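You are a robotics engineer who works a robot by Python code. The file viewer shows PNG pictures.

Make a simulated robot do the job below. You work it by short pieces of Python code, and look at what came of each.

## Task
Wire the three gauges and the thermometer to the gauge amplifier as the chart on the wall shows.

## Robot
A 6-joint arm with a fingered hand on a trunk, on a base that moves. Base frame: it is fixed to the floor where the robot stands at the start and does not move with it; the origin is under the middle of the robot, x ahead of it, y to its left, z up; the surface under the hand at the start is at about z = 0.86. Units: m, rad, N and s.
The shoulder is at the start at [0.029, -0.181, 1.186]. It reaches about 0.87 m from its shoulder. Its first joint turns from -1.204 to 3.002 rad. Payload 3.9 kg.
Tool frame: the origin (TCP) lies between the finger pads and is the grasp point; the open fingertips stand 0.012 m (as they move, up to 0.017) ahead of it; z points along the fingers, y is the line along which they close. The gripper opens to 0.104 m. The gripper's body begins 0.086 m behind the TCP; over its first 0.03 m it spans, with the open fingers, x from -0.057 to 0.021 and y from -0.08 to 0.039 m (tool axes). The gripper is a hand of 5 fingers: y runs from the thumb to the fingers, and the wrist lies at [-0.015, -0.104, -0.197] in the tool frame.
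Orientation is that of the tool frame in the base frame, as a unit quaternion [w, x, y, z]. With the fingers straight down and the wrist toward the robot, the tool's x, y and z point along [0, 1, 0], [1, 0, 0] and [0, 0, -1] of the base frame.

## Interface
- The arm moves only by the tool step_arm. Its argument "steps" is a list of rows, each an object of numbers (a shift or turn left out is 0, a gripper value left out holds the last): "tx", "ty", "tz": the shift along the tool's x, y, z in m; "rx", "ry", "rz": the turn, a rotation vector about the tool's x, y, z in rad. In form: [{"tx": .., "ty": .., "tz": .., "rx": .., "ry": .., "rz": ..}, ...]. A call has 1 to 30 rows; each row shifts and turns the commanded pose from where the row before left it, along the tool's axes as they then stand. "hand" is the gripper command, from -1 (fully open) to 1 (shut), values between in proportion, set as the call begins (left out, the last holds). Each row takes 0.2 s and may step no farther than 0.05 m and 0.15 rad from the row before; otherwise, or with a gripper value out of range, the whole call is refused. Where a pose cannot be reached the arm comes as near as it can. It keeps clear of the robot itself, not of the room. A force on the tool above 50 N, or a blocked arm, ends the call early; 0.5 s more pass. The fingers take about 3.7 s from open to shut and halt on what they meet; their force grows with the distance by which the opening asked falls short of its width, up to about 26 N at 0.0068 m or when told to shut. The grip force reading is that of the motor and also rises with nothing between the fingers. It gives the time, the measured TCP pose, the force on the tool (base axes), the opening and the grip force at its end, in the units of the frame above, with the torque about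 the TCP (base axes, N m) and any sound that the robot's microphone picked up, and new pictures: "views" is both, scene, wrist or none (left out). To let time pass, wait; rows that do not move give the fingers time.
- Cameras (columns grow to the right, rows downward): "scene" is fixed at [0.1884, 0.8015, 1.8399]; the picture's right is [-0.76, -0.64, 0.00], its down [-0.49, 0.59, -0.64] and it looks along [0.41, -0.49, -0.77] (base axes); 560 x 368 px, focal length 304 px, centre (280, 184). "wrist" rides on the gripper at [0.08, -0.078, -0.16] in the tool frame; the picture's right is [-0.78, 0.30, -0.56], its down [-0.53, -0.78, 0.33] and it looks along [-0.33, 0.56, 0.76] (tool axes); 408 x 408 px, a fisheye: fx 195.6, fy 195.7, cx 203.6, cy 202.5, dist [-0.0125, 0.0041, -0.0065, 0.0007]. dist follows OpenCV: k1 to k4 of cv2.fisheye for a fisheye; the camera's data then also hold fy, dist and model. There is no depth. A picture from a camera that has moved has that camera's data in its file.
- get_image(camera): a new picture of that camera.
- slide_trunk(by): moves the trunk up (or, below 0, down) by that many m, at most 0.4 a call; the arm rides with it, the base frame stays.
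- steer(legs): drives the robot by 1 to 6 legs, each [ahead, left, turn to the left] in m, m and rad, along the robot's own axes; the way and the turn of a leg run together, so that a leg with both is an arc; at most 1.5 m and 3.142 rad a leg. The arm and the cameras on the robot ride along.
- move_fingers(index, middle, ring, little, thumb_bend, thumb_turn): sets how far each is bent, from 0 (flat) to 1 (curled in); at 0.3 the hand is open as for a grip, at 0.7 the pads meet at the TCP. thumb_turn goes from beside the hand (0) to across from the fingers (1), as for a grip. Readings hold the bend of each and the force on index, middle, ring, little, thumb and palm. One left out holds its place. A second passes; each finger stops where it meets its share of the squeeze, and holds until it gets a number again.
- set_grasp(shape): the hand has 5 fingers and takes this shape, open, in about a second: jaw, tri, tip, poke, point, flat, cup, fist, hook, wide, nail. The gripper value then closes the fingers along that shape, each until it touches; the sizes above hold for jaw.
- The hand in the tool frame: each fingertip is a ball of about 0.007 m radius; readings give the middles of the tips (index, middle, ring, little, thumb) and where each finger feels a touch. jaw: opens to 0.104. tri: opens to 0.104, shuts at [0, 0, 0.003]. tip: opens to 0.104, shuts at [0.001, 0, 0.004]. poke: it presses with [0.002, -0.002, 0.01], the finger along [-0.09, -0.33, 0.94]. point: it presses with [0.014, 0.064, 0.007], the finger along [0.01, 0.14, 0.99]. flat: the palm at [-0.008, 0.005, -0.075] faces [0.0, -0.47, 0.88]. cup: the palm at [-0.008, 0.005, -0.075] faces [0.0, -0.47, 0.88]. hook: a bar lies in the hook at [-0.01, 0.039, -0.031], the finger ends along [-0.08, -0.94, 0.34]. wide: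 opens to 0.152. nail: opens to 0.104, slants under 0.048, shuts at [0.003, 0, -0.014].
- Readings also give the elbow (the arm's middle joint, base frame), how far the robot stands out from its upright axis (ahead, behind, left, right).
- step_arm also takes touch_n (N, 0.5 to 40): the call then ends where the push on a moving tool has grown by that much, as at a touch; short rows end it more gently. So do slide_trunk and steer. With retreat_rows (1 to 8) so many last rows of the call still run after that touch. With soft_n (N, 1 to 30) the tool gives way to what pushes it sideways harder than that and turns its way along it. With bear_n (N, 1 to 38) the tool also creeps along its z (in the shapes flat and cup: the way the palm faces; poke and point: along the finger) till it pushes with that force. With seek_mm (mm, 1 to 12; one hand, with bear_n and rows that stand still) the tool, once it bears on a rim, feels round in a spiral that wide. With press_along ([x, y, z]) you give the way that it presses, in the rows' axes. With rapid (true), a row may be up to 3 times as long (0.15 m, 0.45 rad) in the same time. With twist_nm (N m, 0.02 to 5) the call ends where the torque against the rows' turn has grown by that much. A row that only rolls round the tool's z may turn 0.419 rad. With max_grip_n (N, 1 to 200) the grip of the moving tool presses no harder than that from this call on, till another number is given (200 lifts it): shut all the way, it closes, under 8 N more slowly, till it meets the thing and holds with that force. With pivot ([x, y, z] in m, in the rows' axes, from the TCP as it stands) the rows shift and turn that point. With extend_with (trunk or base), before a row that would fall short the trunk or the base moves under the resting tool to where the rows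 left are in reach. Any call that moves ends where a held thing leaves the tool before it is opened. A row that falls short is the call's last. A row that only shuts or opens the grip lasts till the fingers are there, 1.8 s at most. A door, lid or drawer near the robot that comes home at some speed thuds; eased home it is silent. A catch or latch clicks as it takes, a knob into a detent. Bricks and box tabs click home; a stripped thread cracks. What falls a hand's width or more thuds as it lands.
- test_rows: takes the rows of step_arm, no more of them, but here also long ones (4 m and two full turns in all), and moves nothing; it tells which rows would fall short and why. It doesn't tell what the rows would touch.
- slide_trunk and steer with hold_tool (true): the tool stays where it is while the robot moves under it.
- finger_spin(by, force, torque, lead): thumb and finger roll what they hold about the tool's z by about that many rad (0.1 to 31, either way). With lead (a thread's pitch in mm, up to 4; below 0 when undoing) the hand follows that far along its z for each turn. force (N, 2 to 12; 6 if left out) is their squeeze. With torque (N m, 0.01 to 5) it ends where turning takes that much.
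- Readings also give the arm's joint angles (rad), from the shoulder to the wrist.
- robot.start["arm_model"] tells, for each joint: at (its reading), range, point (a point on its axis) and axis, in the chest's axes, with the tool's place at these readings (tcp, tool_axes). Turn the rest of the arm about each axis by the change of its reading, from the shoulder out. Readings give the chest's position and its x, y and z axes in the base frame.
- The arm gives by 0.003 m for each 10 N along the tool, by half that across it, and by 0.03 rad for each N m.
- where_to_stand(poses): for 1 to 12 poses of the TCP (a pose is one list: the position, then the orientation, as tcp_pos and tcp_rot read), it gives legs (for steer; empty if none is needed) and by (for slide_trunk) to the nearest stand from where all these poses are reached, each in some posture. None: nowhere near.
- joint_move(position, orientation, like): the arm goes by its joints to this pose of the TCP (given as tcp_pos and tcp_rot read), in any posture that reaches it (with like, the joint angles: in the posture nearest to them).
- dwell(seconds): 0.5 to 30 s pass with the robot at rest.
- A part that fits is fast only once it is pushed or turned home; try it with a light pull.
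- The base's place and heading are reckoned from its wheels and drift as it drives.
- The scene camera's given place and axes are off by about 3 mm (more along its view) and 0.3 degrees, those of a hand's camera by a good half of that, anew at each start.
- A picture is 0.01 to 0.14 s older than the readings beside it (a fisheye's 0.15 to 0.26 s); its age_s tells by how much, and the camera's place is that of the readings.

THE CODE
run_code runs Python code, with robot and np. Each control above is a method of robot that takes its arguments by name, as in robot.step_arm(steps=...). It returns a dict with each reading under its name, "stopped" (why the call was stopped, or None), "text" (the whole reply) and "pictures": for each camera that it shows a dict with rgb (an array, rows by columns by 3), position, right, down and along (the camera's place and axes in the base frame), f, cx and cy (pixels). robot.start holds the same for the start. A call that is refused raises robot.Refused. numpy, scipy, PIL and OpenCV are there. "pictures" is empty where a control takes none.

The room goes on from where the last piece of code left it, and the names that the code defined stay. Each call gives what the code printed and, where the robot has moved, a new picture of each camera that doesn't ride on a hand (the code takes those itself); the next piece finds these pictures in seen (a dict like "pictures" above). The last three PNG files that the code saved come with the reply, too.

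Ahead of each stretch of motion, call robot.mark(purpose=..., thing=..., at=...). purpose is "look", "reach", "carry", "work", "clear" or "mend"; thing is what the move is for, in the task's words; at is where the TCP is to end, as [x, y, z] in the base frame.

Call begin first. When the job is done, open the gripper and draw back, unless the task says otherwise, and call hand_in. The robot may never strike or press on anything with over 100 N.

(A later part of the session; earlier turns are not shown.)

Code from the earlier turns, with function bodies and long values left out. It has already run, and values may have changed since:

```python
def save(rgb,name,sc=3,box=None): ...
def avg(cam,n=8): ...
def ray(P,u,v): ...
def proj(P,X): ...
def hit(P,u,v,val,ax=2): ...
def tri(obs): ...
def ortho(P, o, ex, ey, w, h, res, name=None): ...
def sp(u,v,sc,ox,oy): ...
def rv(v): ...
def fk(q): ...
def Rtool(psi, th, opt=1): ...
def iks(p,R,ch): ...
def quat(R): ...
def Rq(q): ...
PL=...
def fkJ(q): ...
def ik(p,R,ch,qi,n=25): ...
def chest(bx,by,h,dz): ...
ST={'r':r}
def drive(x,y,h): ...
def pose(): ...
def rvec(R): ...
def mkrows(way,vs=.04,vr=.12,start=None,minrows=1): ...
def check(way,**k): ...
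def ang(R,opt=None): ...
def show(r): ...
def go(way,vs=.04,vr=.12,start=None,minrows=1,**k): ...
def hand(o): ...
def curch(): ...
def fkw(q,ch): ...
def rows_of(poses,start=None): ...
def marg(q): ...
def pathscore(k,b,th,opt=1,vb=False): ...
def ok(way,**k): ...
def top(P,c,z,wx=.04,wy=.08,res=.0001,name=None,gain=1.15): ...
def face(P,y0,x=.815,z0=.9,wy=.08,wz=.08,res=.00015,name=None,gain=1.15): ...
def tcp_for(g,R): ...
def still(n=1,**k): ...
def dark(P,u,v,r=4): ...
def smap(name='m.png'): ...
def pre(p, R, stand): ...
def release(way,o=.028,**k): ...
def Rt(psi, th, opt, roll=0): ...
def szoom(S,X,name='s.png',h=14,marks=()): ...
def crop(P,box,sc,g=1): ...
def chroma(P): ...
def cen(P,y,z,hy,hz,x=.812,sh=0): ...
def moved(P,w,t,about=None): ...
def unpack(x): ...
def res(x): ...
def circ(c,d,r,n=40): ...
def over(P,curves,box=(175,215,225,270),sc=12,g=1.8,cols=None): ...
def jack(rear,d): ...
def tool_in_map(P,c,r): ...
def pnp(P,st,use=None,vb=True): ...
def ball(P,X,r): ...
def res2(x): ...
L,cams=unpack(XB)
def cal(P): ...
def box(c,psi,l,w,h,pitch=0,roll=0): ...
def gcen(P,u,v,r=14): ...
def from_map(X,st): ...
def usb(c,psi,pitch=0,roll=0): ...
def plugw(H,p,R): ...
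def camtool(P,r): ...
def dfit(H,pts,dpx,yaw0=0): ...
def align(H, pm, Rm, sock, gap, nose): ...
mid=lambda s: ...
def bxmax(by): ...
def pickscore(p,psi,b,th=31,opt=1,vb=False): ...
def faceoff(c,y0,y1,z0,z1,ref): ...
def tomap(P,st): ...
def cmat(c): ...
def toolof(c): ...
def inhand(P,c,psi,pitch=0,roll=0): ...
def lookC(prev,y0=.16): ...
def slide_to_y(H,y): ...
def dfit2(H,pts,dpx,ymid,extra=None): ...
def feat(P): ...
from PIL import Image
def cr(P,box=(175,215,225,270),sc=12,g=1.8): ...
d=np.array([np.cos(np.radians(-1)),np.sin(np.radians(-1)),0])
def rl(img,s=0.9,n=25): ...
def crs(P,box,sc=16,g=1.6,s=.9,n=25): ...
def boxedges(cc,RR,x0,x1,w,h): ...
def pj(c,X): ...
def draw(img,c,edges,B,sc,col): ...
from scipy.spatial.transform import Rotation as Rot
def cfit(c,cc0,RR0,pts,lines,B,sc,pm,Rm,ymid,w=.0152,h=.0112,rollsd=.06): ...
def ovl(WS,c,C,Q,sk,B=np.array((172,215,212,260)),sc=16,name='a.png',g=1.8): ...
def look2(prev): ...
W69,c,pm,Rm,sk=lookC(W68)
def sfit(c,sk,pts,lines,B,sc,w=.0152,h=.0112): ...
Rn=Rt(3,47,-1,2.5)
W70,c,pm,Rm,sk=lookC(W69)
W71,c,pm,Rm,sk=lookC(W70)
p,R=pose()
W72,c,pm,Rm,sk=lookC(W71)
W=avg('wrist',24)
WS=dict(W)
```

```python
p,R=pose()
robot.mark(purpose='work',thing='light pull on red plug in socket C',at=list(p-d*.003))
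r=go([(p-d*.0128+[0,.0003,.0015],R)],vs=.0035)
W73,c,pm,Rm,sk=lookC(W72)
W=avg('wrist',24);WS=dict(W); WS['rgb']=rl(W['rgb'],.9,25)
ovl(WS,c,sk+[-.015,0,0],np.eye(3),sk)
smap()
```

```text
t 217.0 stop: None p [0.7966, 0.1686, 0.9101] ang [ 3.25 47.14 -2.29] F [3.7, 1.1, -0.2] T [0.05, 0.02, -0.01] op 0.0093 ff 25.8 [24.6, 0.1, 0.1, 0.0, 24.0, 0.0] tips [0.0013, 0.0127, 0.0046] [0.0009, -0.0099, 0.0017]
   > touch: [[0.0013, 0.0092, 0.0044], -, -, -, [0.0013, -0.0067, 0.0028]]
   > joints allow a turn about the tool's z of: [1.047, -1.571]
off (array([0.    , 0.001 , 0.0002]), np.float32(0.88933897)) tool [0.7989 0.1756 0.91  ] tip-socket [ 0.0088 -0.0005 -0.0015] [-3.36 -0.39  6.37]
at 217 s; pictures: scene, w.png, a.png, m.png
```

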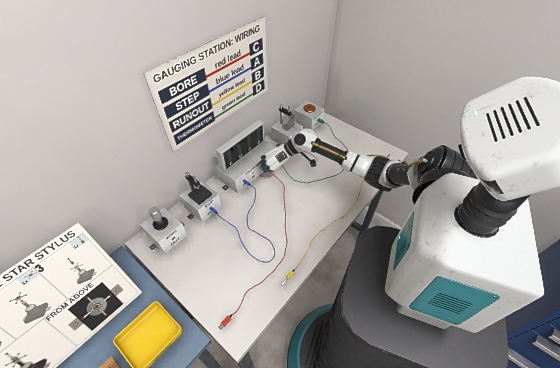

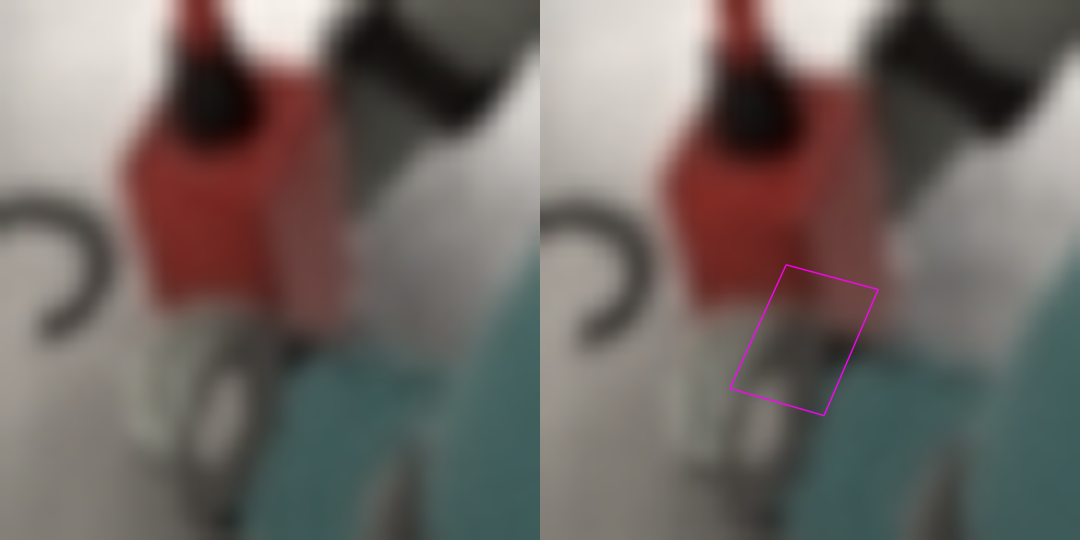

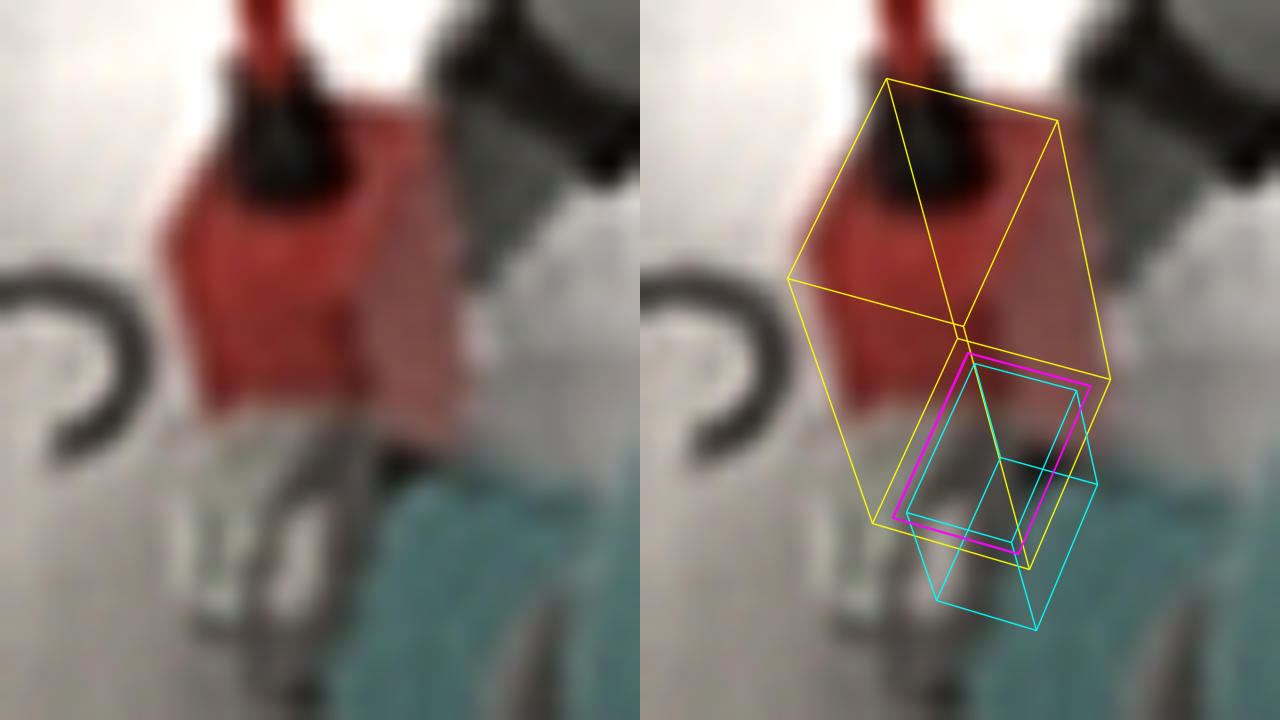

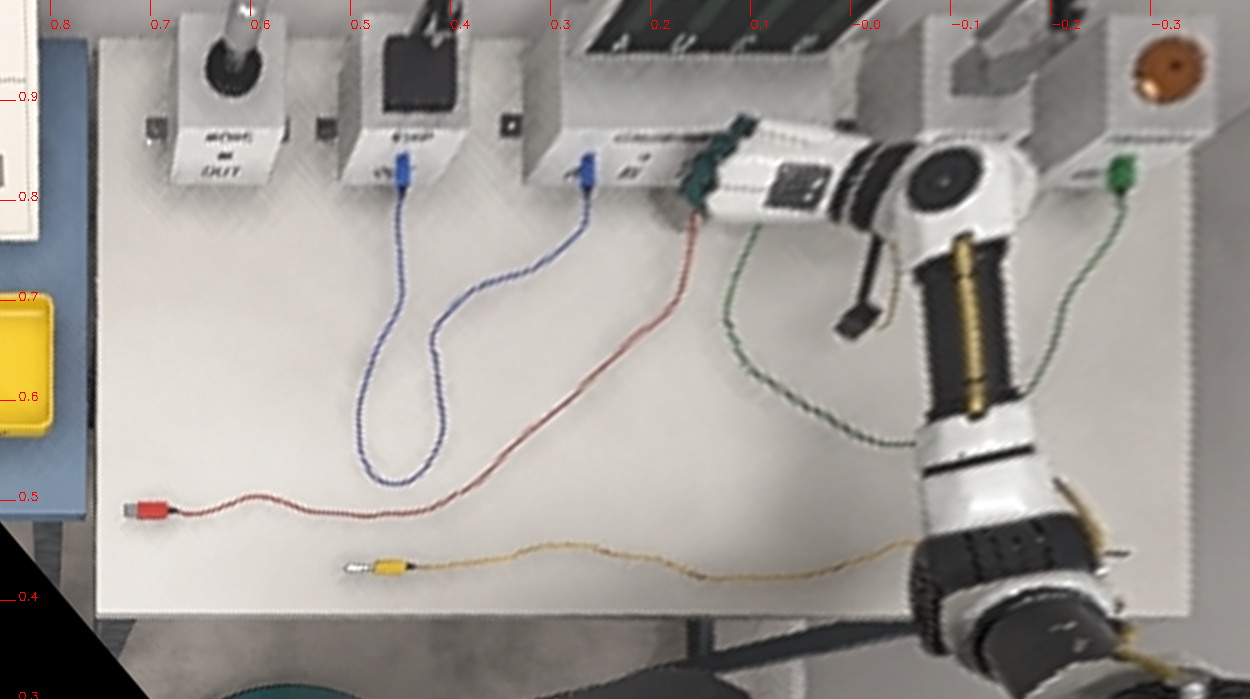

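```python
print(PL)
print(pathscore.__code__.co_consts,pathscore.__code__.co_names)
for by in (.65,.7,.75,.8,.85):
    print(by,round(bxmax(by),3),[(h,np.round(pathscore('redL',(min(bxmax(by),.11),by,h,.15),31,1),2)) for h in (.3,.4,.5,.6,.7)])
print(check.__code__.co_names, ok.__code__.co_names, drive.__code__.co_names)
```

```text
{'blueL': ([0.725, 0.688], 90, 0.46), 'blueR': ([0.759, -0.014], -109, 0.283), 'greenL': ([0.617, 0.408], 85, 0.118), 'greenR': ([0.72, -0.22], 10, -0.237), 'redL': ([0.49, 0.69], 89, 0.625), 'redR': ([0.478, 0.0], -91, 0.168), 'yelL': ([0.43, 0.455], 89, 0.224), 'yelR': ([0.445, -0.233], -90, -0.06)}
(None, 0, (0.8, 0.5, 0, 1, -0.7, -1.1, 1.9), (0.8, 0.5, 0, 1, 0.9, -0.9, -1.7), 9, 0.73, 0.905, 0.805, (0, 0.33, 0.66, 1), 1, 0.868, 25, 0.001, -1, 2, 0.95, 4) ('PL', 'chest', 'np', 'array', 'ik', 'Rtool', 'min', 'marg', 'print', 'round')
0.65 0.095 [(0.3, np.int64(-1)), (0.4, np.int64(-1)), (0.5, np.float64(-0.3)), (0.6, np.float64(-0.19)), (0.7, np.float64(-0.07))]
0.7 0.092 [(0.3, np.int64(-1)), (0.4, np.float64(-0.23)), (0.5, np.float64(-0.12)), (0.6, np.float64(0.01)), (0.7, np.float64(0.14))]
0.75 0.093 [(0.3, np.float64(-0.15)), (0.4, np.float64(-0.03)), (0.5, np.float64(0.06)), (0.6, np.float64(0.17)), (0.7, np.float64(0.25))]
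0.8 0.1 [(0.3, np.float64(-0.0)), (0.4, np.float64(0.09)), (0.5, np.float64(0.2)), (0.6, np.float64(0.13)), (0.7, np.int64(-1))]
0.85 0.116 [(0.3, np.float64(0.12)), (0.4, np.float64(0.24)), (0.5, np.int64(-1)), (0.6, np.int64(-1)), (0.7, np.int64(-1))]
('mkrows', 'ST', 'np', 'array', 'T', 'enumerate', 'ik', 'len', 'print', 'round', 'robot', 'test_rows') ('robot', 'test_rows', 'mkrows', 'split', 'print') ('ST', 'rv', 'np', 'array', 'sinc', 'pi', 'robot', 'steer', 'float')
at 217 s; pictures: none, as the robot has not moved
```

```python
stand=(0.085,0.76,0.63)
print(pathscore('redL',(*stand,.15),31,1))
# arc clearance
x0,y0,h0=0.119,0.394,0.318
dh=stand[2]-h0;ch=np.array([stand[0]-x0,stand[1]-y0])
for s in np.linspace(0,1,9):
    z=(np.exp(1j*dh*s)-1)/(np.exp(1j*dh)-1)*(ch[0]+1j*ch[1])
    print(round(x0+z.real,3),round(y0+z.imag,3),round(bxmax(y0+z.imag),3),end=' | ')
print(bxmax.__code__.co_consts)
p,R=pose()
Rh=Rt(90,31,1);ph=np.array([0.489-.018,0.695,0.925])
pp,Rp=pre(ph,Rh,stand);print(pp)
way=[(p+[-.025,0,.04],R),(p+[-.08,0,.06],R),(pp,Rp)]
print(check(way))
```

```text
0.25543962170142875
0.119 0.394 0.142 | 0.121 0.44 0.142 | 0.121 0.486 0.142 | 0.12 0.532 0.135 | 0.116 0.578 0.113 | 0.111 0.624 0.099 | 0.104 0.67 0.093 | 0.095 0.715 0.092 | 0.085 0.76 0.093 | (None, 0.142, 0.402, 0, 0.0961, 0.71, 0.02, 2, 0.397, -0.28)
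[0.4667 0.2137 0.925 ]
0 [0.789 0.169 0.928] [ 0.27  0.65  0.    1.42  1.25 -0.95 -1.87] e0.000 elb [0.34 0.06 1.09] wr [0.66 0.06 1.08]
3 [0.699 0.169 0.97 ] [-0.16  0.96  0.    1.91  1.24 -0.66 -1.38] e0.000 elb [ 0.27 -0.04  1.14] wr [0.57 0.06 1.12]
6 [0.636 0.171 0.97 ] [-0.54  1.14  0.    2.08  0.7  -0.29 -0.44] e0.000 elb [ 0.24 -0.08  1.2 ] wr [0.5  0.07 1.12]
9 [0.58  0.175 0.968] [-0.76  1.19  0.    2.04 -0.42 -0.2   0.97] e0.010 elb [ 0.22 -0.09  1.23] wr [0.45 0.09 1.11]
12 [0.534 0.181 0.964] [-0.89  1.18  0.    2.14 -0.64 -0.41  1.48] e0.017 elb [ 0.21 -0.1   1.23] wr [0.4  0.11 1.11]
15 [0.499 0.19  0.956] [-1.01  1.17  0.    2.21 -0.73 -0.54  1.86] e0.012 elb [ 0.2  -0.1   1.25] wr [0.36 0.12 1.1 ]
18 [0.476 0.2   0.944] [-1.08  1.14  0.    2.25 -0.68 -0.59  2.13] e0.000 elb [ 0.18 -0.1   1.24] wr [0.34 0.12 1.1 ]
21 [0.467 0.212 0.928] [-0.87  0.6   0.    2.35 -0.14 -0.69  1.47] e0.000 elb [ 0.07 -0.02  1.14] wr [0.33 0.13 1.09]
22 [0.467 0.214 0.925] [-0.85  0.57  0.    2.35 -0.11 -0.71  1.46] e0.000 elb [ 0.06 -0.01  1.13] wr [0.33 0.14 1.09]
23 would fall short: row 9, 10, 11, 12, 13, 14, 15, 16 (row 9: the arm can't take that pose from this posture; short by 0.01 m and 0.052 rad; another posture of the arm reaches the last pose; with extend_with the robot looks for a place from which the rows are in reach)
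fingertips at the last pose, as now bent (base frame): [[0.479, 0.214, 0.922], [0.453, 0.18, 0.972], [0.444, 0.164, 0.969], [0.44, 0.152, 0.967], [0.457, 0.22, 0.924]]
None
at 217 s; pictures: scene
```

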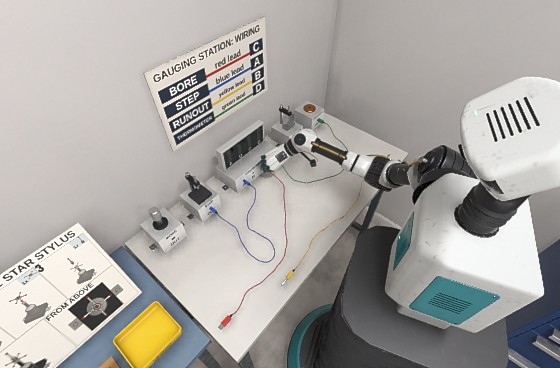

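```python
stand=(0.075,0.76,0.6)
print(pathscore('redL',(*stand,.15),31,1,vb=True))
pp,Rp=pre(ph,Rh,stand);print(pp)
for mid in [(np.array([.66,.19,.97]),Rt(-25,15,-1)),(np.array([.66,.21,.97]),Rt(-40,10,-1))]:
    way=[(p+[-.025,0,.04],R),mid,(pp,Rp)]
    check(way)
```

```text
[ 0.54  0.28  0.    0.91 -0.58 -1.38  2.31] [0.39 0.65 1.08] [0.69 0.73 1.07]
[ 0.29  0.25  0.    1.32 -0.58 -1.56  2.28] [0.33 0.62 1.04] [0.62 0.73 1.07]
[-0.11  0.27  0.    1.81 -0.47 -1.34  1.95] [0.23 0.54 1.02] [0.5  0.68 1.07]
[-0.46  0.38  0.    2.1  -0.26 -1.03  1.68] [0.17 0.45 1.05] [0.42 0.62 1.07]
[-0.74  0.58  0.    2.24 -0.   -0.69  1.38] [0.15 0.37 1.11] [0.38 0.58 1.07]
[-0.68  0.46  0.    2.13  0.03 -0.63  1.23] [0.13 0.4  1.09] [0.38 0.58 1.03]
0.23476759907214692
[0.4816 0.2214 0.925 ]
0 [0.788 0.169 0.927] [ 0.27  0.65  0.    1.42  1.25 -0.95 -1.87] e0.000 elb [0.34 0.06 1.09] wr [0.66 0.06 1.08]
3 [0.73  0.173 0.962] [ 0.09  0.77  0.    1.77  1.1  -0.98 -1.29] e0.000 elb [0.31 0.02 1.1 ] wr [0.61 0.08 1.13]
6 [0.68  0.186 0.969] [ 0.02  0.79  0.    1.93  0.98 -1.12 -0.79] e0.000 elb [0.29 0.01 1.1 ] wr [0.59 0.1  1.16]
9 [0.635 0.195 0.97 ] [-0.13  0.88  0.    2.08  0.93 -1.04 -0.32] e0.000 elb [ 0.27 -0.02  1.12] wr [0.55 0.11 1.16]
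12 [0.592 0.202 0.966] [-0.4   1.01  0.    2.21  0.71 -0.78  0.26] e0.000 elb [ 0.24 -0.06  1.16] wr [0.5  0.11 1.15]
15 [0.553 0.209 0.958] [-0.64  1.04  0.    2.27  0.34 -0.65  0.88] e0.000 elb [ 0.2  -0.08  1.18] wr [0.45 0.12 1.13]
18 [0.516 0.216 0.945] [-0.74  0.86  0.    2.32  0.1  -0.69  1.21] e0.000 elb [ 0.15 -0.06  1.16] wr [0.4  0.13 1.11]
21 [0.486 0.221 0.928] [-0.77  0.59  0.    2.34 -0.01 -0.75  1.33] e0.000 elb [ 0.08 -0.01  1.12] wr [0.35 0.14 1.09]
22 [0.482 0.221 0.925] [-0.78  0.55  0.    2.34 -0.02 -0.75  1.35] e0.000 elb [0.07 0.   1.11] wr [0.35 0.14 1.09]
23 every row is in reach
fingertips at the last pose, as now bent (base frame): [[0.494, 0.222, 0.922], [0.469, 0.188, 0.972], [0.461, 0.171, 0.969], [0.457, 0.159, 0.967], [0.472, 0.227, 0.924]]
0 [0.787 0.169 0.928] [ 0.27  0.66  0.    1.43  1.25 -0.95 -1.86] e0.000 elb [0.34 0.06 1.09] wr [0.66 0.06 1.08]
3 [0.736 0.176 0.961] [ 0.09  0.74  0.    1.76  1.05 -0.95 -1.26] e0.000 elb [0.31 0.02 1.09] wr [0.61 0.08 1.12]
6 [0.699 0.195 0.968] [ 0.07  0.68  0.    1.9   0.83 -1.12 -0.75] e0.000 elb [0.3  0.04 1.08] wr [0.59 0.12 1.15]
9 [0.66 0.21 0.97] [ 0.07  0.62  0.    2.    0.73 -1.31 -0.35] e0.000 elb [0.29 0.05 1.07] wr [0.58 0.14 1.17]
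12 [0.616 0.215 0.967] [-0.17  0.74  0.    2.16  0.66 -1.11  0.16] e0.000 elb [0.25 0.   1.09] wr [0.52 0.14 1.15]
15 [0.569 0.219 0.957] [-0.44  0.81  0.    2.27  0.44 -0.92  0.69] e0.000 elb [ 0.2  -0.03  1.12] wr [0.46 0.13 1.13]
18 [0.519 0.221 0.94 ] [-0.66  0.72  0.    2.33  0.15 -0.81  1.14] e0.000 elb [ 0.13 -0.03  1.12] wr [0.4  0.14 1.11]
21 [0.482 0.221 0.925] [-0.78  0.55  0.    2.34 -0.02 -0.75  1.35] e0.000 elb [0.07 0.   1.11] wr [0.35 0.14 1.09]
22 every row is in reach
fingertips at the last pose, as now bent (base frame): [[0.494, 0.222, 0.922], [0.469, 0.187, 0.972], [0.461, 0.171, 0.969], [0.457, 0.159, 0.967], [0.472, 0.227, 0.924]]
at 217 s; pictures: scene
```

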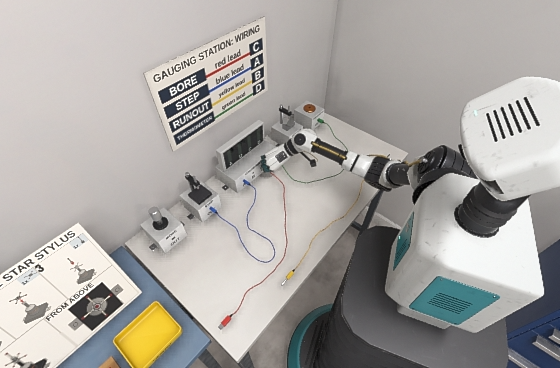

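```python
robot.mark(purpose='clear',thing='red plug in amplifier socket C',at=list(p+[-.025,0,.04]))
r=still(1,hand=hand(.03))
W74=avg('wrist',10)
p,R=pose()
robot.mark(purpose='reach',thing='free plug of the red lead',at=list(ph))
r=go([(p+[-.025,0,.04],R),(np.array([.66,.21,.97]),Rt(-40,10,-1)),(pp,Rp)])
ST['opt']=1
W75=avg('wrist',10)
r=drive(*stand)
W76=avg('wrist',12)
Image.fromarray(np.hstack([cr(W74,(140,170,250,320),5,1.4)])).save('a.png')
save(W76['rgb'],'b.png',2)
top(cal(W76),[.489,.70],.8715,wx=.04,wy=.06,name='w.png')
print(pose()[0])
```

```text
t 218.5 stop: None p [0.7951, 0.1694, 0.91] ang [ 3.1  47.14 -2.35] F [0.2, 0.5, 0.4] T [-0.01, 0.05, -0.01] op 0.0316 ff 0.1 [0.0, 0.0, 0.0, 0.1, 0.0, 0.0] tips [0.0, 0.0234, 0.0028] [0.0, -0.0237, 0.0029]
   > mean force: [0.97, 0.26, -0.07]
   > joints allow a turn about the tool's z of: [1.047, -1.571]
t 223.5 stop: None p [0.4791, 0.2192, 0.9259] ang [-106.3   -30.84    0.06] F [0.3, 1.0, -0.1] T [0.0, 0.0, -0.02] op 0.0316 ff 0.1 [0.0, 0.0, 0.0, 0.0, 0.0, 0.1] tips [0.0, 0.0234, 0.0028] [0.0, -0.0237, 0.0029]
   > joints allow a turn about the tool's z of: [1.222, -0.349]
[0.4662 0.7043 0.9256]
at 226 s; pictures: scene, a.png, b.png, w.png
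```

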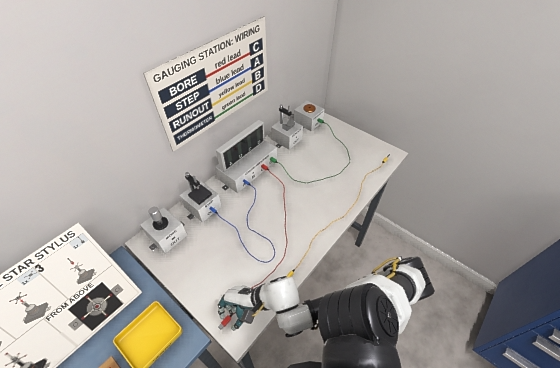

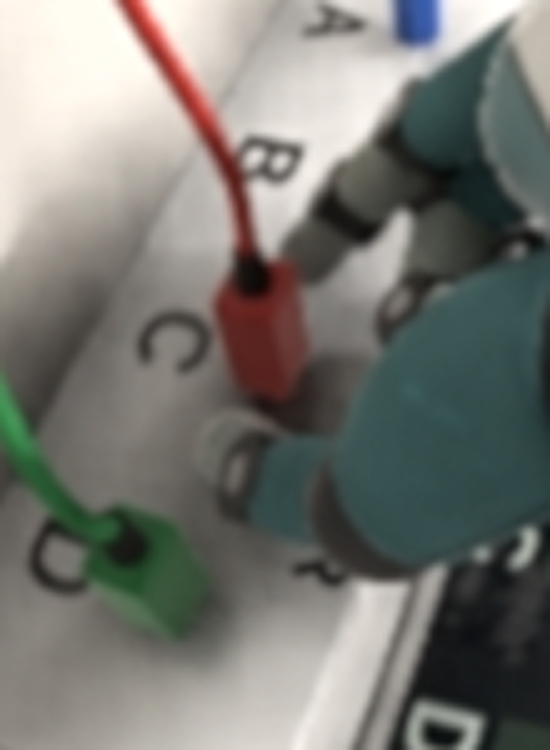

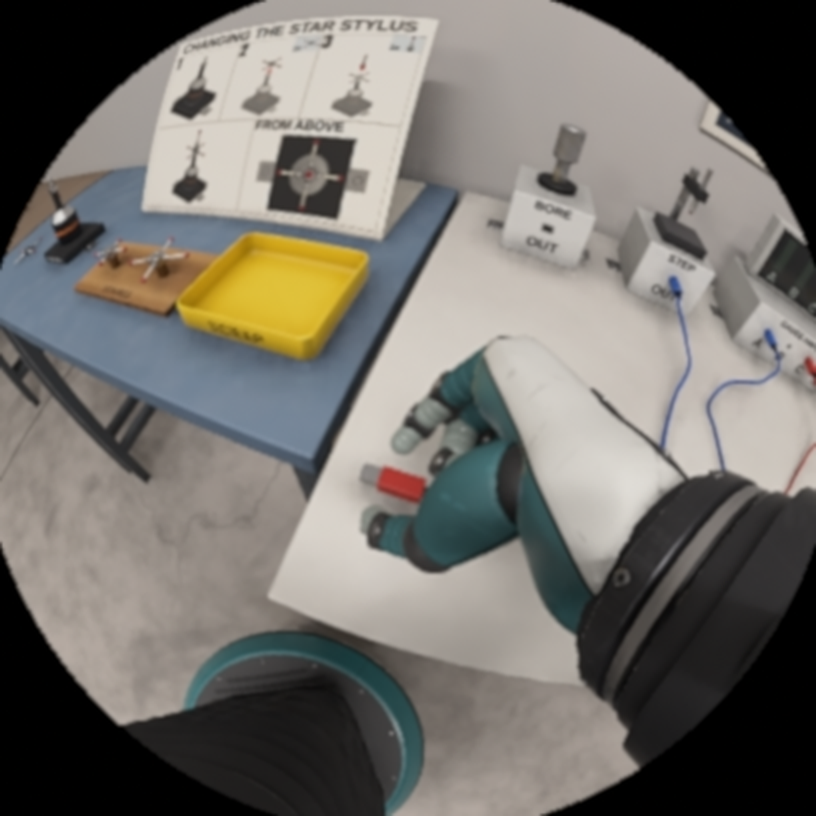

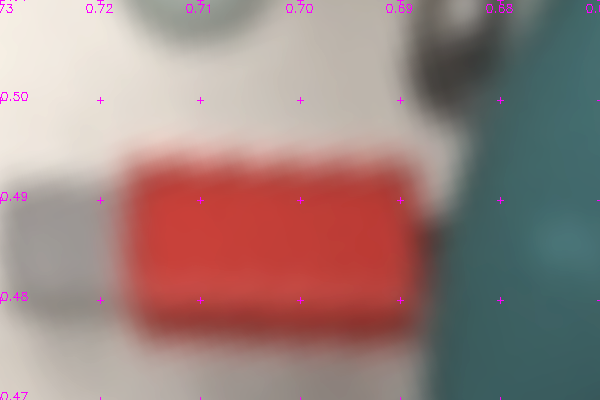

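```python
Rg=Rt(90,31,1)
print(tcp_for(np.array([.4865,.7015,.866]),Rg), Rg)
g=tcp_for(np.array([.4862,.7012,.866]),Rg); g[2]=.880
robot.mark(purpose='reach',thing='free plug of the red lead',at=[g[0],g[1],.8715])
r=go([(g+[0,0,.016],Rg),(g,Rg)],vs=.015,hand=hand(.028))
W77=avg('wrist',12)
top(cal(W77),[.486,.703],.8715,wx=.06,wy=.07,name='w.png')
Image.fromarray(cr(W77,(160,205,230,285),8,1.2)).save('a.png')
print(toolof(cal(W77)))
```

```text
[0.4875 0.6997 0.869 ] [[ 0.      1.      0.    ]
 [ 0.8572 -0.      0.515 ]
 [ 0.515   0.     -0.8572]]
t 228.3 stop: None p [0.4883, 0.7009, 0.8809] ang [89.74 30.92  0.01] F [1.0, 0.2, 1.0] T [-0.02, -0.05, 0.01] op 0.0295 ff 0.1 [0.0, 0.0, 0.0, 0.1, 0.1, 0.1] tips [0.0005, 0.0214, 0.0041] [0.0, -0.0221, 0.003]
   > joints allow a turn about the tool's z of: [1.571, -0.698]
(array([0.4875, 0.6993, 0.8811]), array([[ 0.0047,  1.    ,  0.0052],
       [ 0.8582, -0.0067,  0.5133],
       [ 0.5133,  0.0021, -0.8582]]))
at 228 s; pictures: scene, w.png, a.png
```

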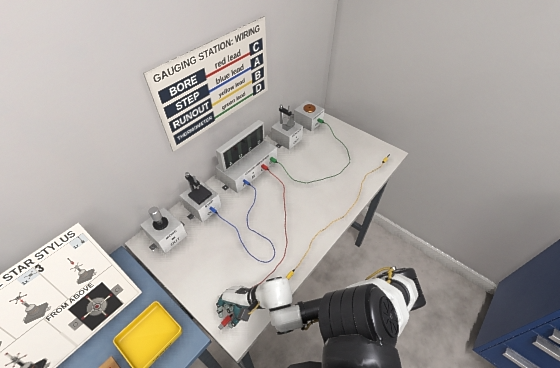

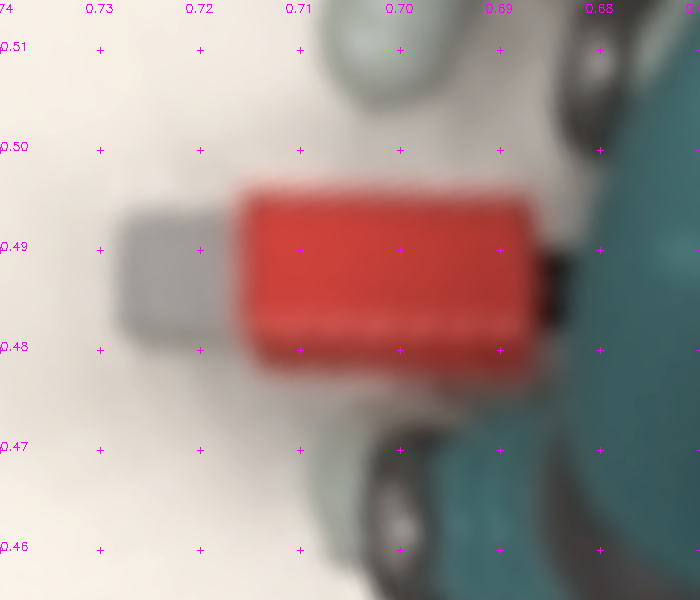

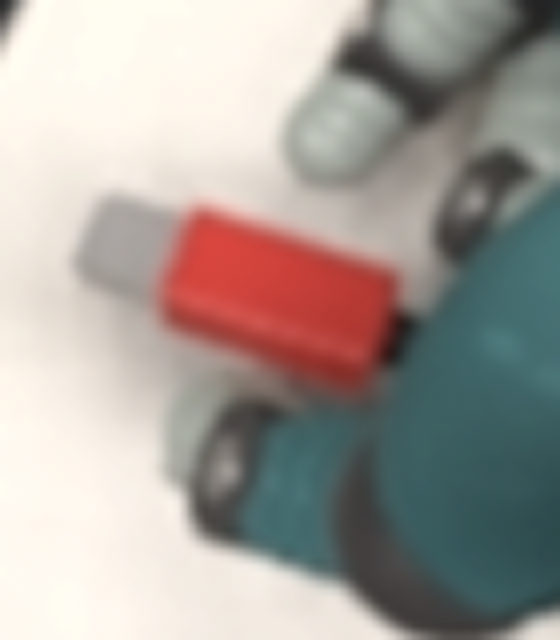

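```python
p,R=pose()
r=go([(p+np.array([.0008,-.001,-.0098]),R)],vs=.0035,touch_n=5)
r=still(1,hand=1)
W78=avg('wrist',12)
top(cal(W78),[.486,.703],.8715,wx=.06,wy=.07,name='w.png')
print(toolof(cal(W78))[0])
cc_,s=pnp(W76,[0,.003,.015,.01]);print(s)
print(list(L))
```

```text
t 230.3 stop: stopped in row 5: the force on the tool changed by as much as was asked; the commanded pose now lies on the row's line, as far along as the tool got p [0.4903, 0.7, 0.8725] ang [89.74 30.92  0.01] F [-0.9, 0.5, 0.5] T [0.0, 0.08, 0.02] op 0.0294 ff 0.0 [0.0, 0.0, 0.0, 0.1, 1.5, 0.0] tips [0.0005, 0.0214, 0.0041] [0.0, -0.0221, 0.003]
   > touch: [-, -, -, -, [-0.0051, -0.0242, 0.0123]]
   > joints allow a turn about the tool's z of: [1.571, -0.524]
   > stopped in row 5: the force on the tool changed by as much as was asked; the commanded pose now lies on the row's line, as far along as the tool got
t 232.1 stop: None p [0.4904, 0.6999, 0.8722] ang [89.74 30.92  0.01] F [0.8, 0.1, 1.2] T [0.0, 0.04, -0.01] op 0.0112 ff 12.0 [11.3, 0.0, 0.1, 0.0, 12.1, 0.0] tips [0.0012, 0.0128, 0.0042] [0.0, -0.0119, 0.0031]
   > mean force: [-0.56, 0.01, 1.6]
   > touch: [[-0.0003, 0.0093, 0.0036], -, -, -, [-0.0002, -0.0062, 0.0031]]
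   > joints allow a turn about the tool's z of: [1.571, -0.524]
[0.4902 0.6987 0.8711]
pnp ['sBORE', 'oBORE'] 0.2 [ 0.0002 -0.0002 -0.0001  0.     -0.      0.      0.0021 -0.0031 -0.003 ]
[ 0.0021 -0.0001  0.012 ]
['sBORE', 'oBORE', 'sSTEP', 'oSTEP', 'sRUN', 'oRUN', 'sA', 'sB', 'lB', 'sC', 'lC', 'sD', 'lD', 'sTH', 'oTH']
at 232 s; pictures: scene, w.png
```

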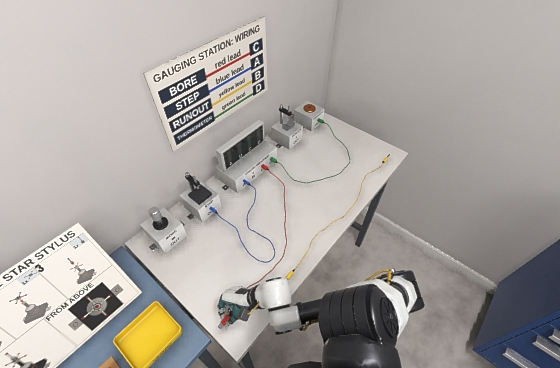

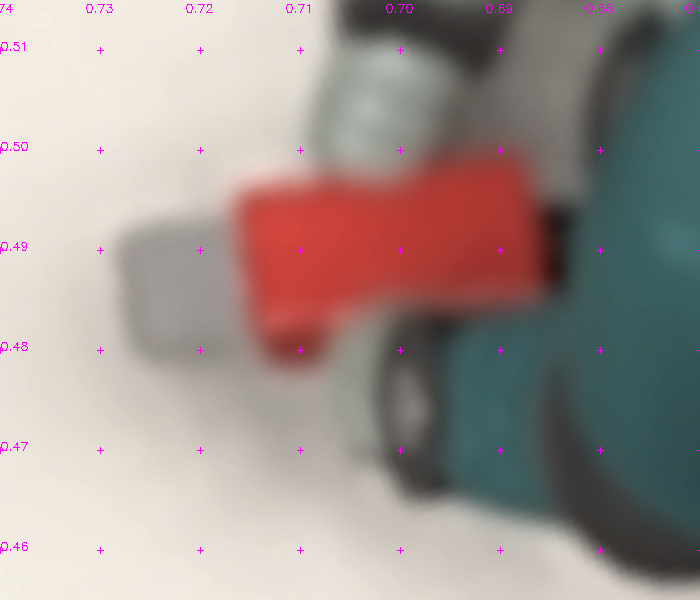

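```python
ST5=[*s,.002]
sb=from_map(L['sBORE'],ST5);print(sb)
p,R=pose()
Ra=Rt(-8,31,1)
pa=np.array([sb[0]-.048,sb[1]+.001,.911])
way=[(p+[0,0,.03],R),(np.array([.56,.68,.95]),Rt(55,31,1)),(np.array([.68,.635,.94]),Rt(8,31,1)),(pa-[.02,0,-.002],Ra),(pa,Ra)]
check(way)
```

```text
[0.8139 0.6315 0.9044]
0 [0.49  0.7   0.892] [-0.69  0.52  0.    2.2   0.05 -0.69  1.27] e0.000 elb [0.14 0.39 1.1 ] wr [0.39 0.59 1.05]
3 [0.519 0.692 0.939] [-0.6   0.44  0.    2.3  -0.16 -1.01  1.53] e0.000 elb [0.14 0.42 1.07] wr [0.38 0.62 1.1 ]
6 [0.569 0.677 0.95 ] [-0.38  0.31  0.    2.21 -0.33 -1.27  1.68] e0.000 elb [0.17 0.49 1.03] wr [0.42 0.65 1.11]
9 [0.616 0.654 0.947] [-0.17  0.26  0.    2.02 -0.47 -1.46  1.88] e0.000 elb [0.21 0.54 1.02] wr [0.46 0.69 1.11]
12 [0.673 0.636 0.941] [ 0.09  0.25  0.    1.71 -0.55 -1.62  2.1 ] e0.000 elb [0.28 0.59 1.02] wr [0.54 0.72 1.1 ]
15 [0.75  0.633 0.912] [ 0.44  0.23  0.    1.11 -0.61 -1.59  2.38] e0.000 elb [0.36 0.65 1.06] wr [0.65 0.75 1.07]
16 [0.766 0.633 0.911] [ 0.49  0.24  0.    1.02 -0.61 -1.55  2.39] e0.000 elb [0.37 0.66 1.07] wr [0.67 0.75 1.07]
17 every row is in reach
fingertips at the last pose, as now bent (base frame): [[0.767, 0.62, 0.907], [0.731, 0.641, 0.951], [0.714, 0.647, 0.95], [0.703, 0.65, 0.948], [0.769, 0.645, 0.907]]
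at 232 s; pictures: scene
```

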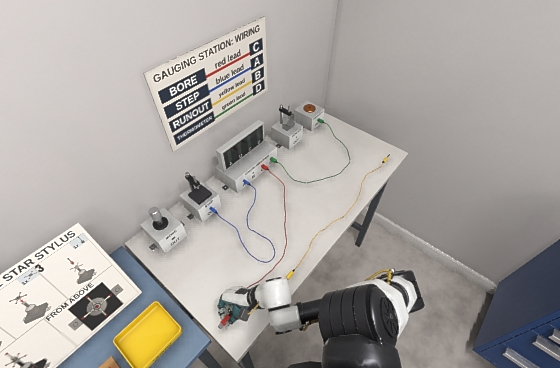

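```python
robot.mark(purpose='carry',thing='red plug to the BORE gauge socket',at=list(pa))
r=go(way,vs=.03)
W79=avg('wrist',16)
c,s=pnp(W79,ST5,use=['sBORE','oBORE']);print(s)
pm,Rm=toolof(c);print(pm)
top(c,[.79,.6314],.9044+.0055,wx=.09,wy=.05,name='w.png')
top(c,[.79,.6314],.9044,wx=.09,wy=.05,name='b.png')
Image.fromarray(cr(W79,(130,195,230,285),8,1.2)).save('a.png')
```

```text
t 237.0 stop: None p [0.7658, 0.6329, 0.9082] ang [-7.84 30.91 -0.03] F [0.6, 0.5, 0.6] T [-0.01, 0.01, 0.0] op 0.013 ff 11.6 [11.1, 0.0, 0.0, 0.1, 10.8, 0.0] tips [0.0014, 0.0124, 0.0028] [0.0022, -0.012, 0.0034]
   > touch: [[0.0018, 0.0084, 0.0033], -, -, -, [0.0026, -0.0065, 0.0031]]
   > joints allow a turn about the tool's z of: [0.698, -5.061]
pnp ['sBORE', 'oBORE'] 20.9 [-0.0008  0.0016  0.0002 -0.      0.0004 -0.0006 -0.0002  0.0019  0.0004]
[0.0019 0.0018 0.0124]
[0.7626 0.6331 0.9064]
at 237 s; pictures: scene, w.png, b.png, a.png
```

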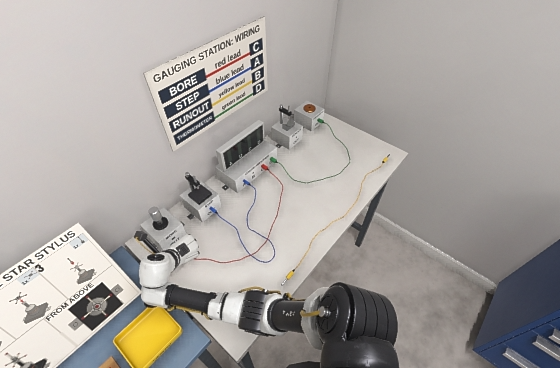

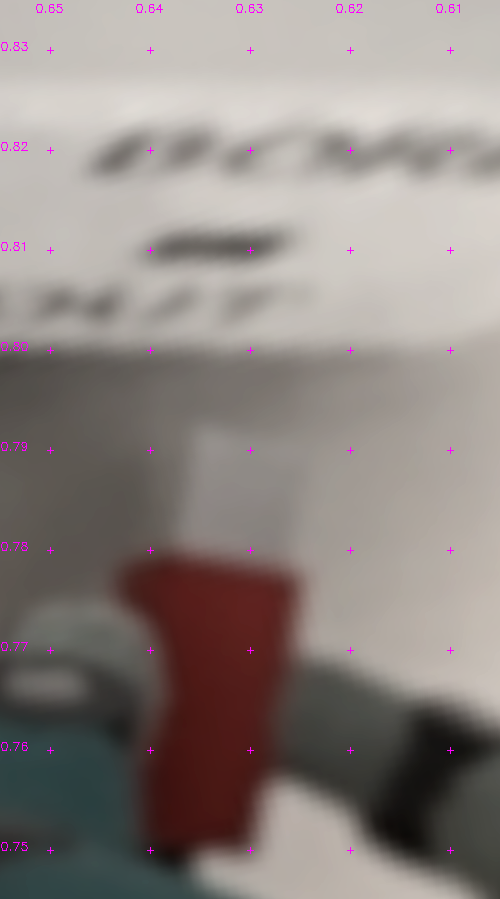

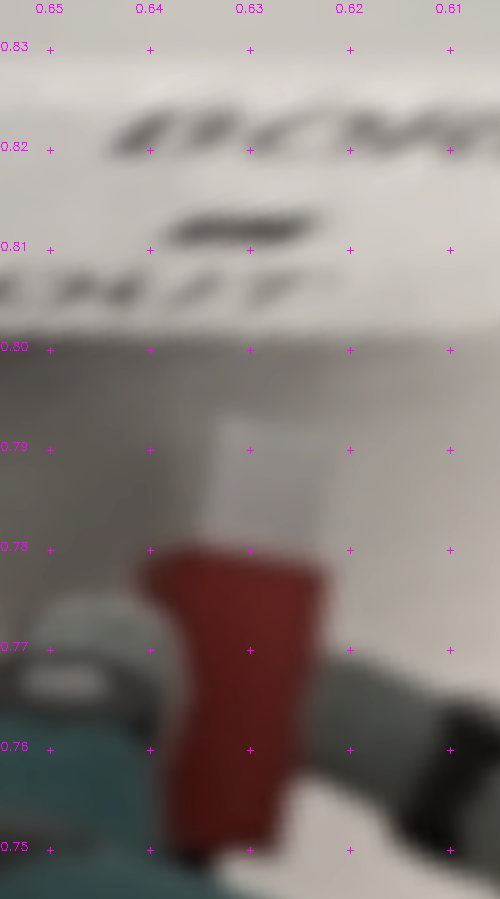

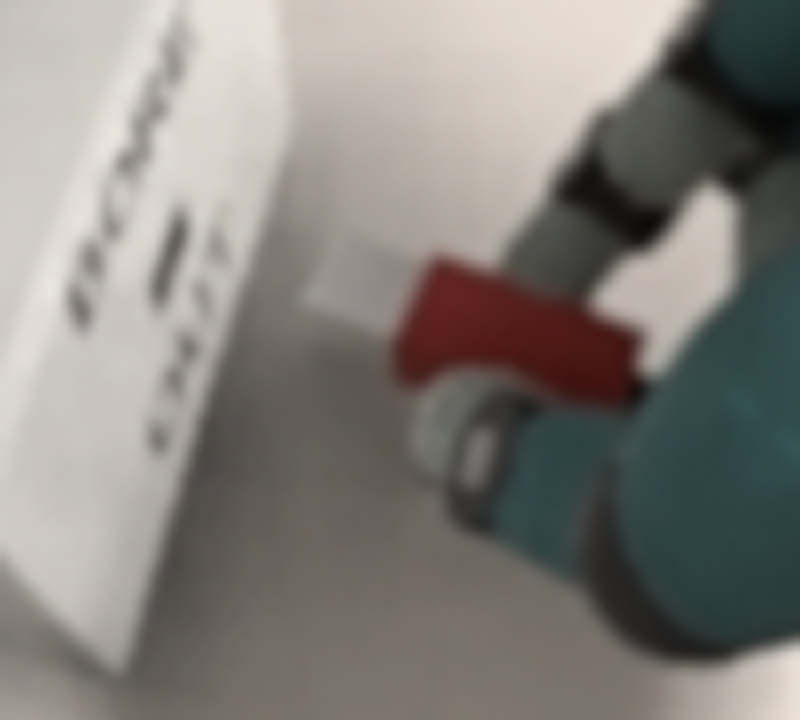

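```python
def asif(P,Q):
    X=dict(cal(Q));X['rgb']=P['rgb'];return X
WS=dict(W79);WS['rgb']=rl(W79['rgb'],.9,15)
top(asif(WS,W78),[.486,.703],.8715,wx=.06,wy=.07,name='w.png',gain=1.7)
X=dict(c);X['rgb']=WS['rgb']
top(X,[.785,.6314],pm[2]+.0004,wx=.08,wy=.05,name='b.png',gain=1.6)
```

```text
at 237 s; pictures: w.png, b.png
```

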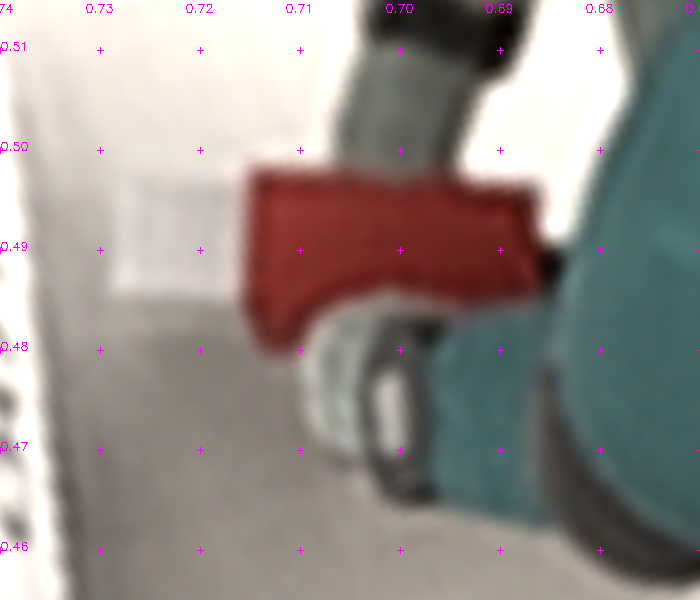

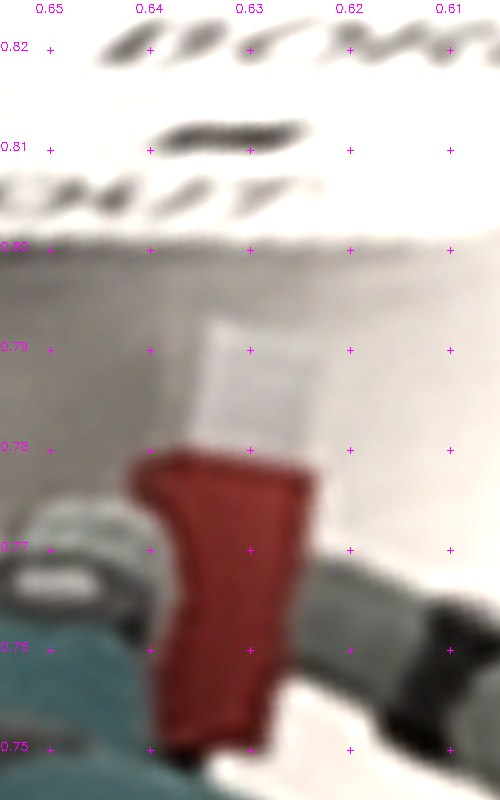

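```python
ST5=[*s,.002]
p,R=pose()
Rn=Rot.from_rotvec([0,0,np.radians(9)]).as_matrix()@R
pn=p+np.array([.0155,-.0015,.003])
robot.mark(purpose='carry',thing='red plug to the BORE gauge socket',at=list(pn))
r=go([(pn,Rn)],vs=.005,vr=.05)
def lookL(st,use,y,dz=.0004):
    W=avg('wrist',20)
    try: c,s=pnp(W,st,use=use)
    except Exception as e:
        print('pnp fail',e);c=tomap(W,st)
    pm,Rm=toolof(c);print('tool',pm)
    X=dict(c);X['rgb']=rl(W['rgb'],.9,15)
    top(X,[.795,y],.9044+.0037,wx=.07,wy=.05,res=.00007,name='w.png',gain=1.3)
    return W,c,pm,Rm,X
W80,c,pm,Rm,X=lookL(ST5,['sBORE','oBORE'],.6314)
```

```text
t 238.3 stop: None p [0.7824, 0.6316, 0.9122] ang [ 1.25 30.85  0.22] F [-0.3, -0.7, -1.0] T [-0.01, 0.0, 0.02] op 0.0128 ff 11.6 [10.4, 0.1, 0.1, 0.0, 10.4, 0.0] tips [0.0008, 0.0121, 0.0028] [0.0009, -0.0121, 0.003]
   > touch: [[0.0005, 0.0082, 0.0026], -, -, -, [0.0005, -0.0068, 0.0031]]
   > joints allow a turn about the tool's z of: [1.047, -1.92]
pnp fail need at least one array to concatenate
tool [0.7788 0.6326 0.9118]
at 238 s; pictures: scene, w.png
```

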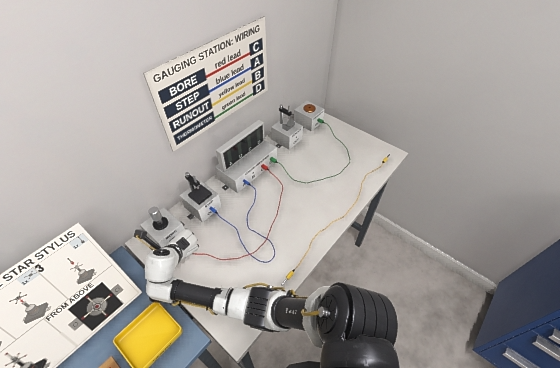

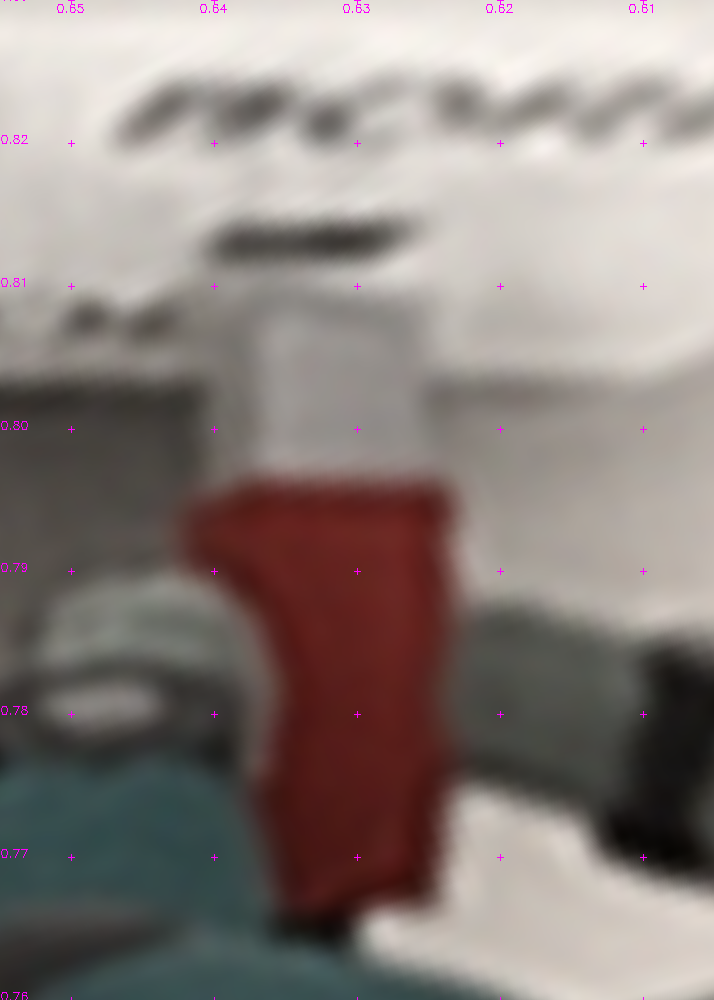

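```python
p,R=pose()
d=np.array([1,-.012,0])
robot.mark(purpose='work',thing='red plug into the BORE gauge socket',at=list(p+d*.0105))
r=go([(p+d*.002+[0,0,-.0005],R),(p+d*.0115+[0,0,-.0005],R)],vs=.0014,touch_n=4.5)
W81,c,pm,Rm,X=lookL(ST5,['oBORE'],.6314)
```

```text
t 240.7 stop: stopped in row 10: the force on the tool changed by as much as was asked; the commanded pose now lies on the row's line, as far along as the tool got p [0.7884, 0.6295, 0.912] ang [ 1.14 30.85  0.19] F [-3.3, -0.6, 0.2] T [-0.01, 0.0, 0.02] op 0.0115 ff 21.9 [19.6, 0.0, 0.0, 0.1, 19.3, 0.0] tips [0.0008, 0.0121, 0.0028] [0.0003, -0.0111, 0.0031]
   > touch: [[0.0006, 0.0086, 0.0023], -, -, -, [-0.0002, -0.0062, 0.0029]]
   > joints allow a turn about the tool's z of: [1.047, -1.92]
   > stopped in row 10: the force on the tool changed by as much as was asked; the commanded pose now lies on the row's line, as far along as the tool got
pnp fail need at least one array to concatenate
tool [0.7847 0.6325 0.9105]
at 241 s; pictures: scene, w.png
```

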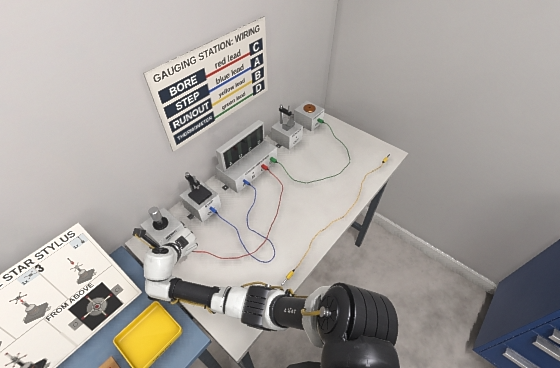

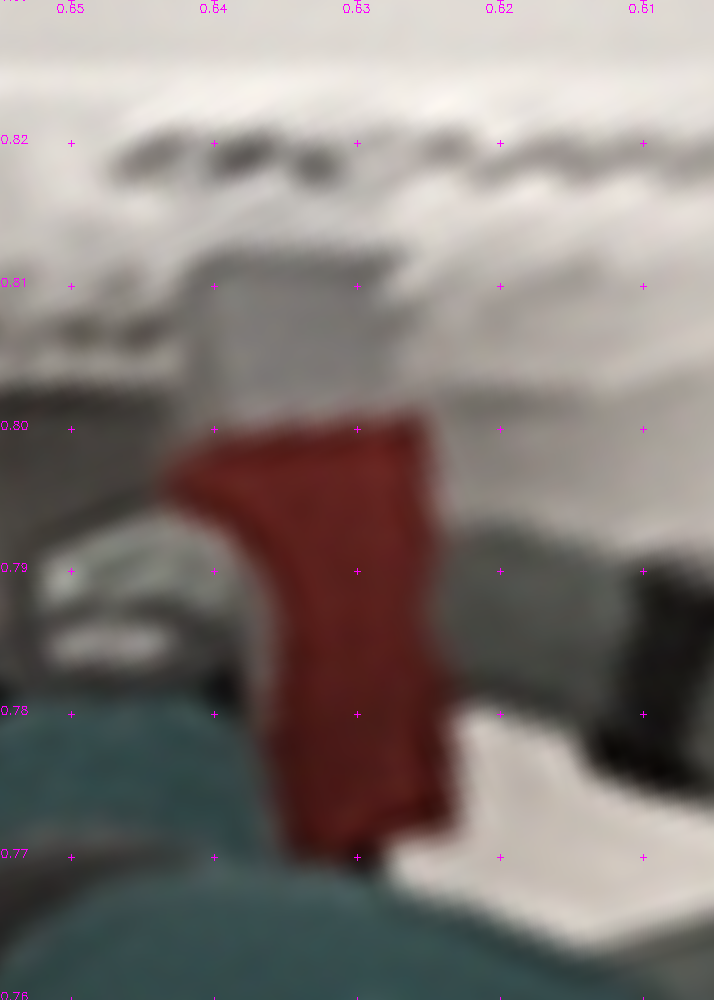

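```python
p,R=pose()
Rn=Rot.from_rotvec([0,0,np.radians(-3.5)]).as_matrix()@R
r=go([(p+np.array([-.0005,-.0007,0]),Rn)],vs=.001,vr=.02)
W82,c,pm,Rm,X=lookL(ST5,['oBORE'],.6314)
```

```text
t 242.5 stop: None p [0.7892, 0.6305, 0.9114] ang [-2.2  31.22  0.22] F [0.1, 1.2, -1.0] T [0.0, 0.02, 0.05] op 0.0122 ff 11.8 [10.2, 0.1, 0.1, 0.0, 10.9, 0.0] tips [0.0008, 0.0121, 0.0028] [0.0009, -0.0121, 0.0025]
   > touch: [[0.001, 0.0081, 0.0035], -, -, -, [0.0024, -0.007, 0.0032]]
   > joints allow a turn about the tool's z of: [0.873, -4.887]
pnp fail need at least one array to concatenate
tool [0.7847 0.6327 0.9115]
at 243 s; pictures: scene, w.png
```

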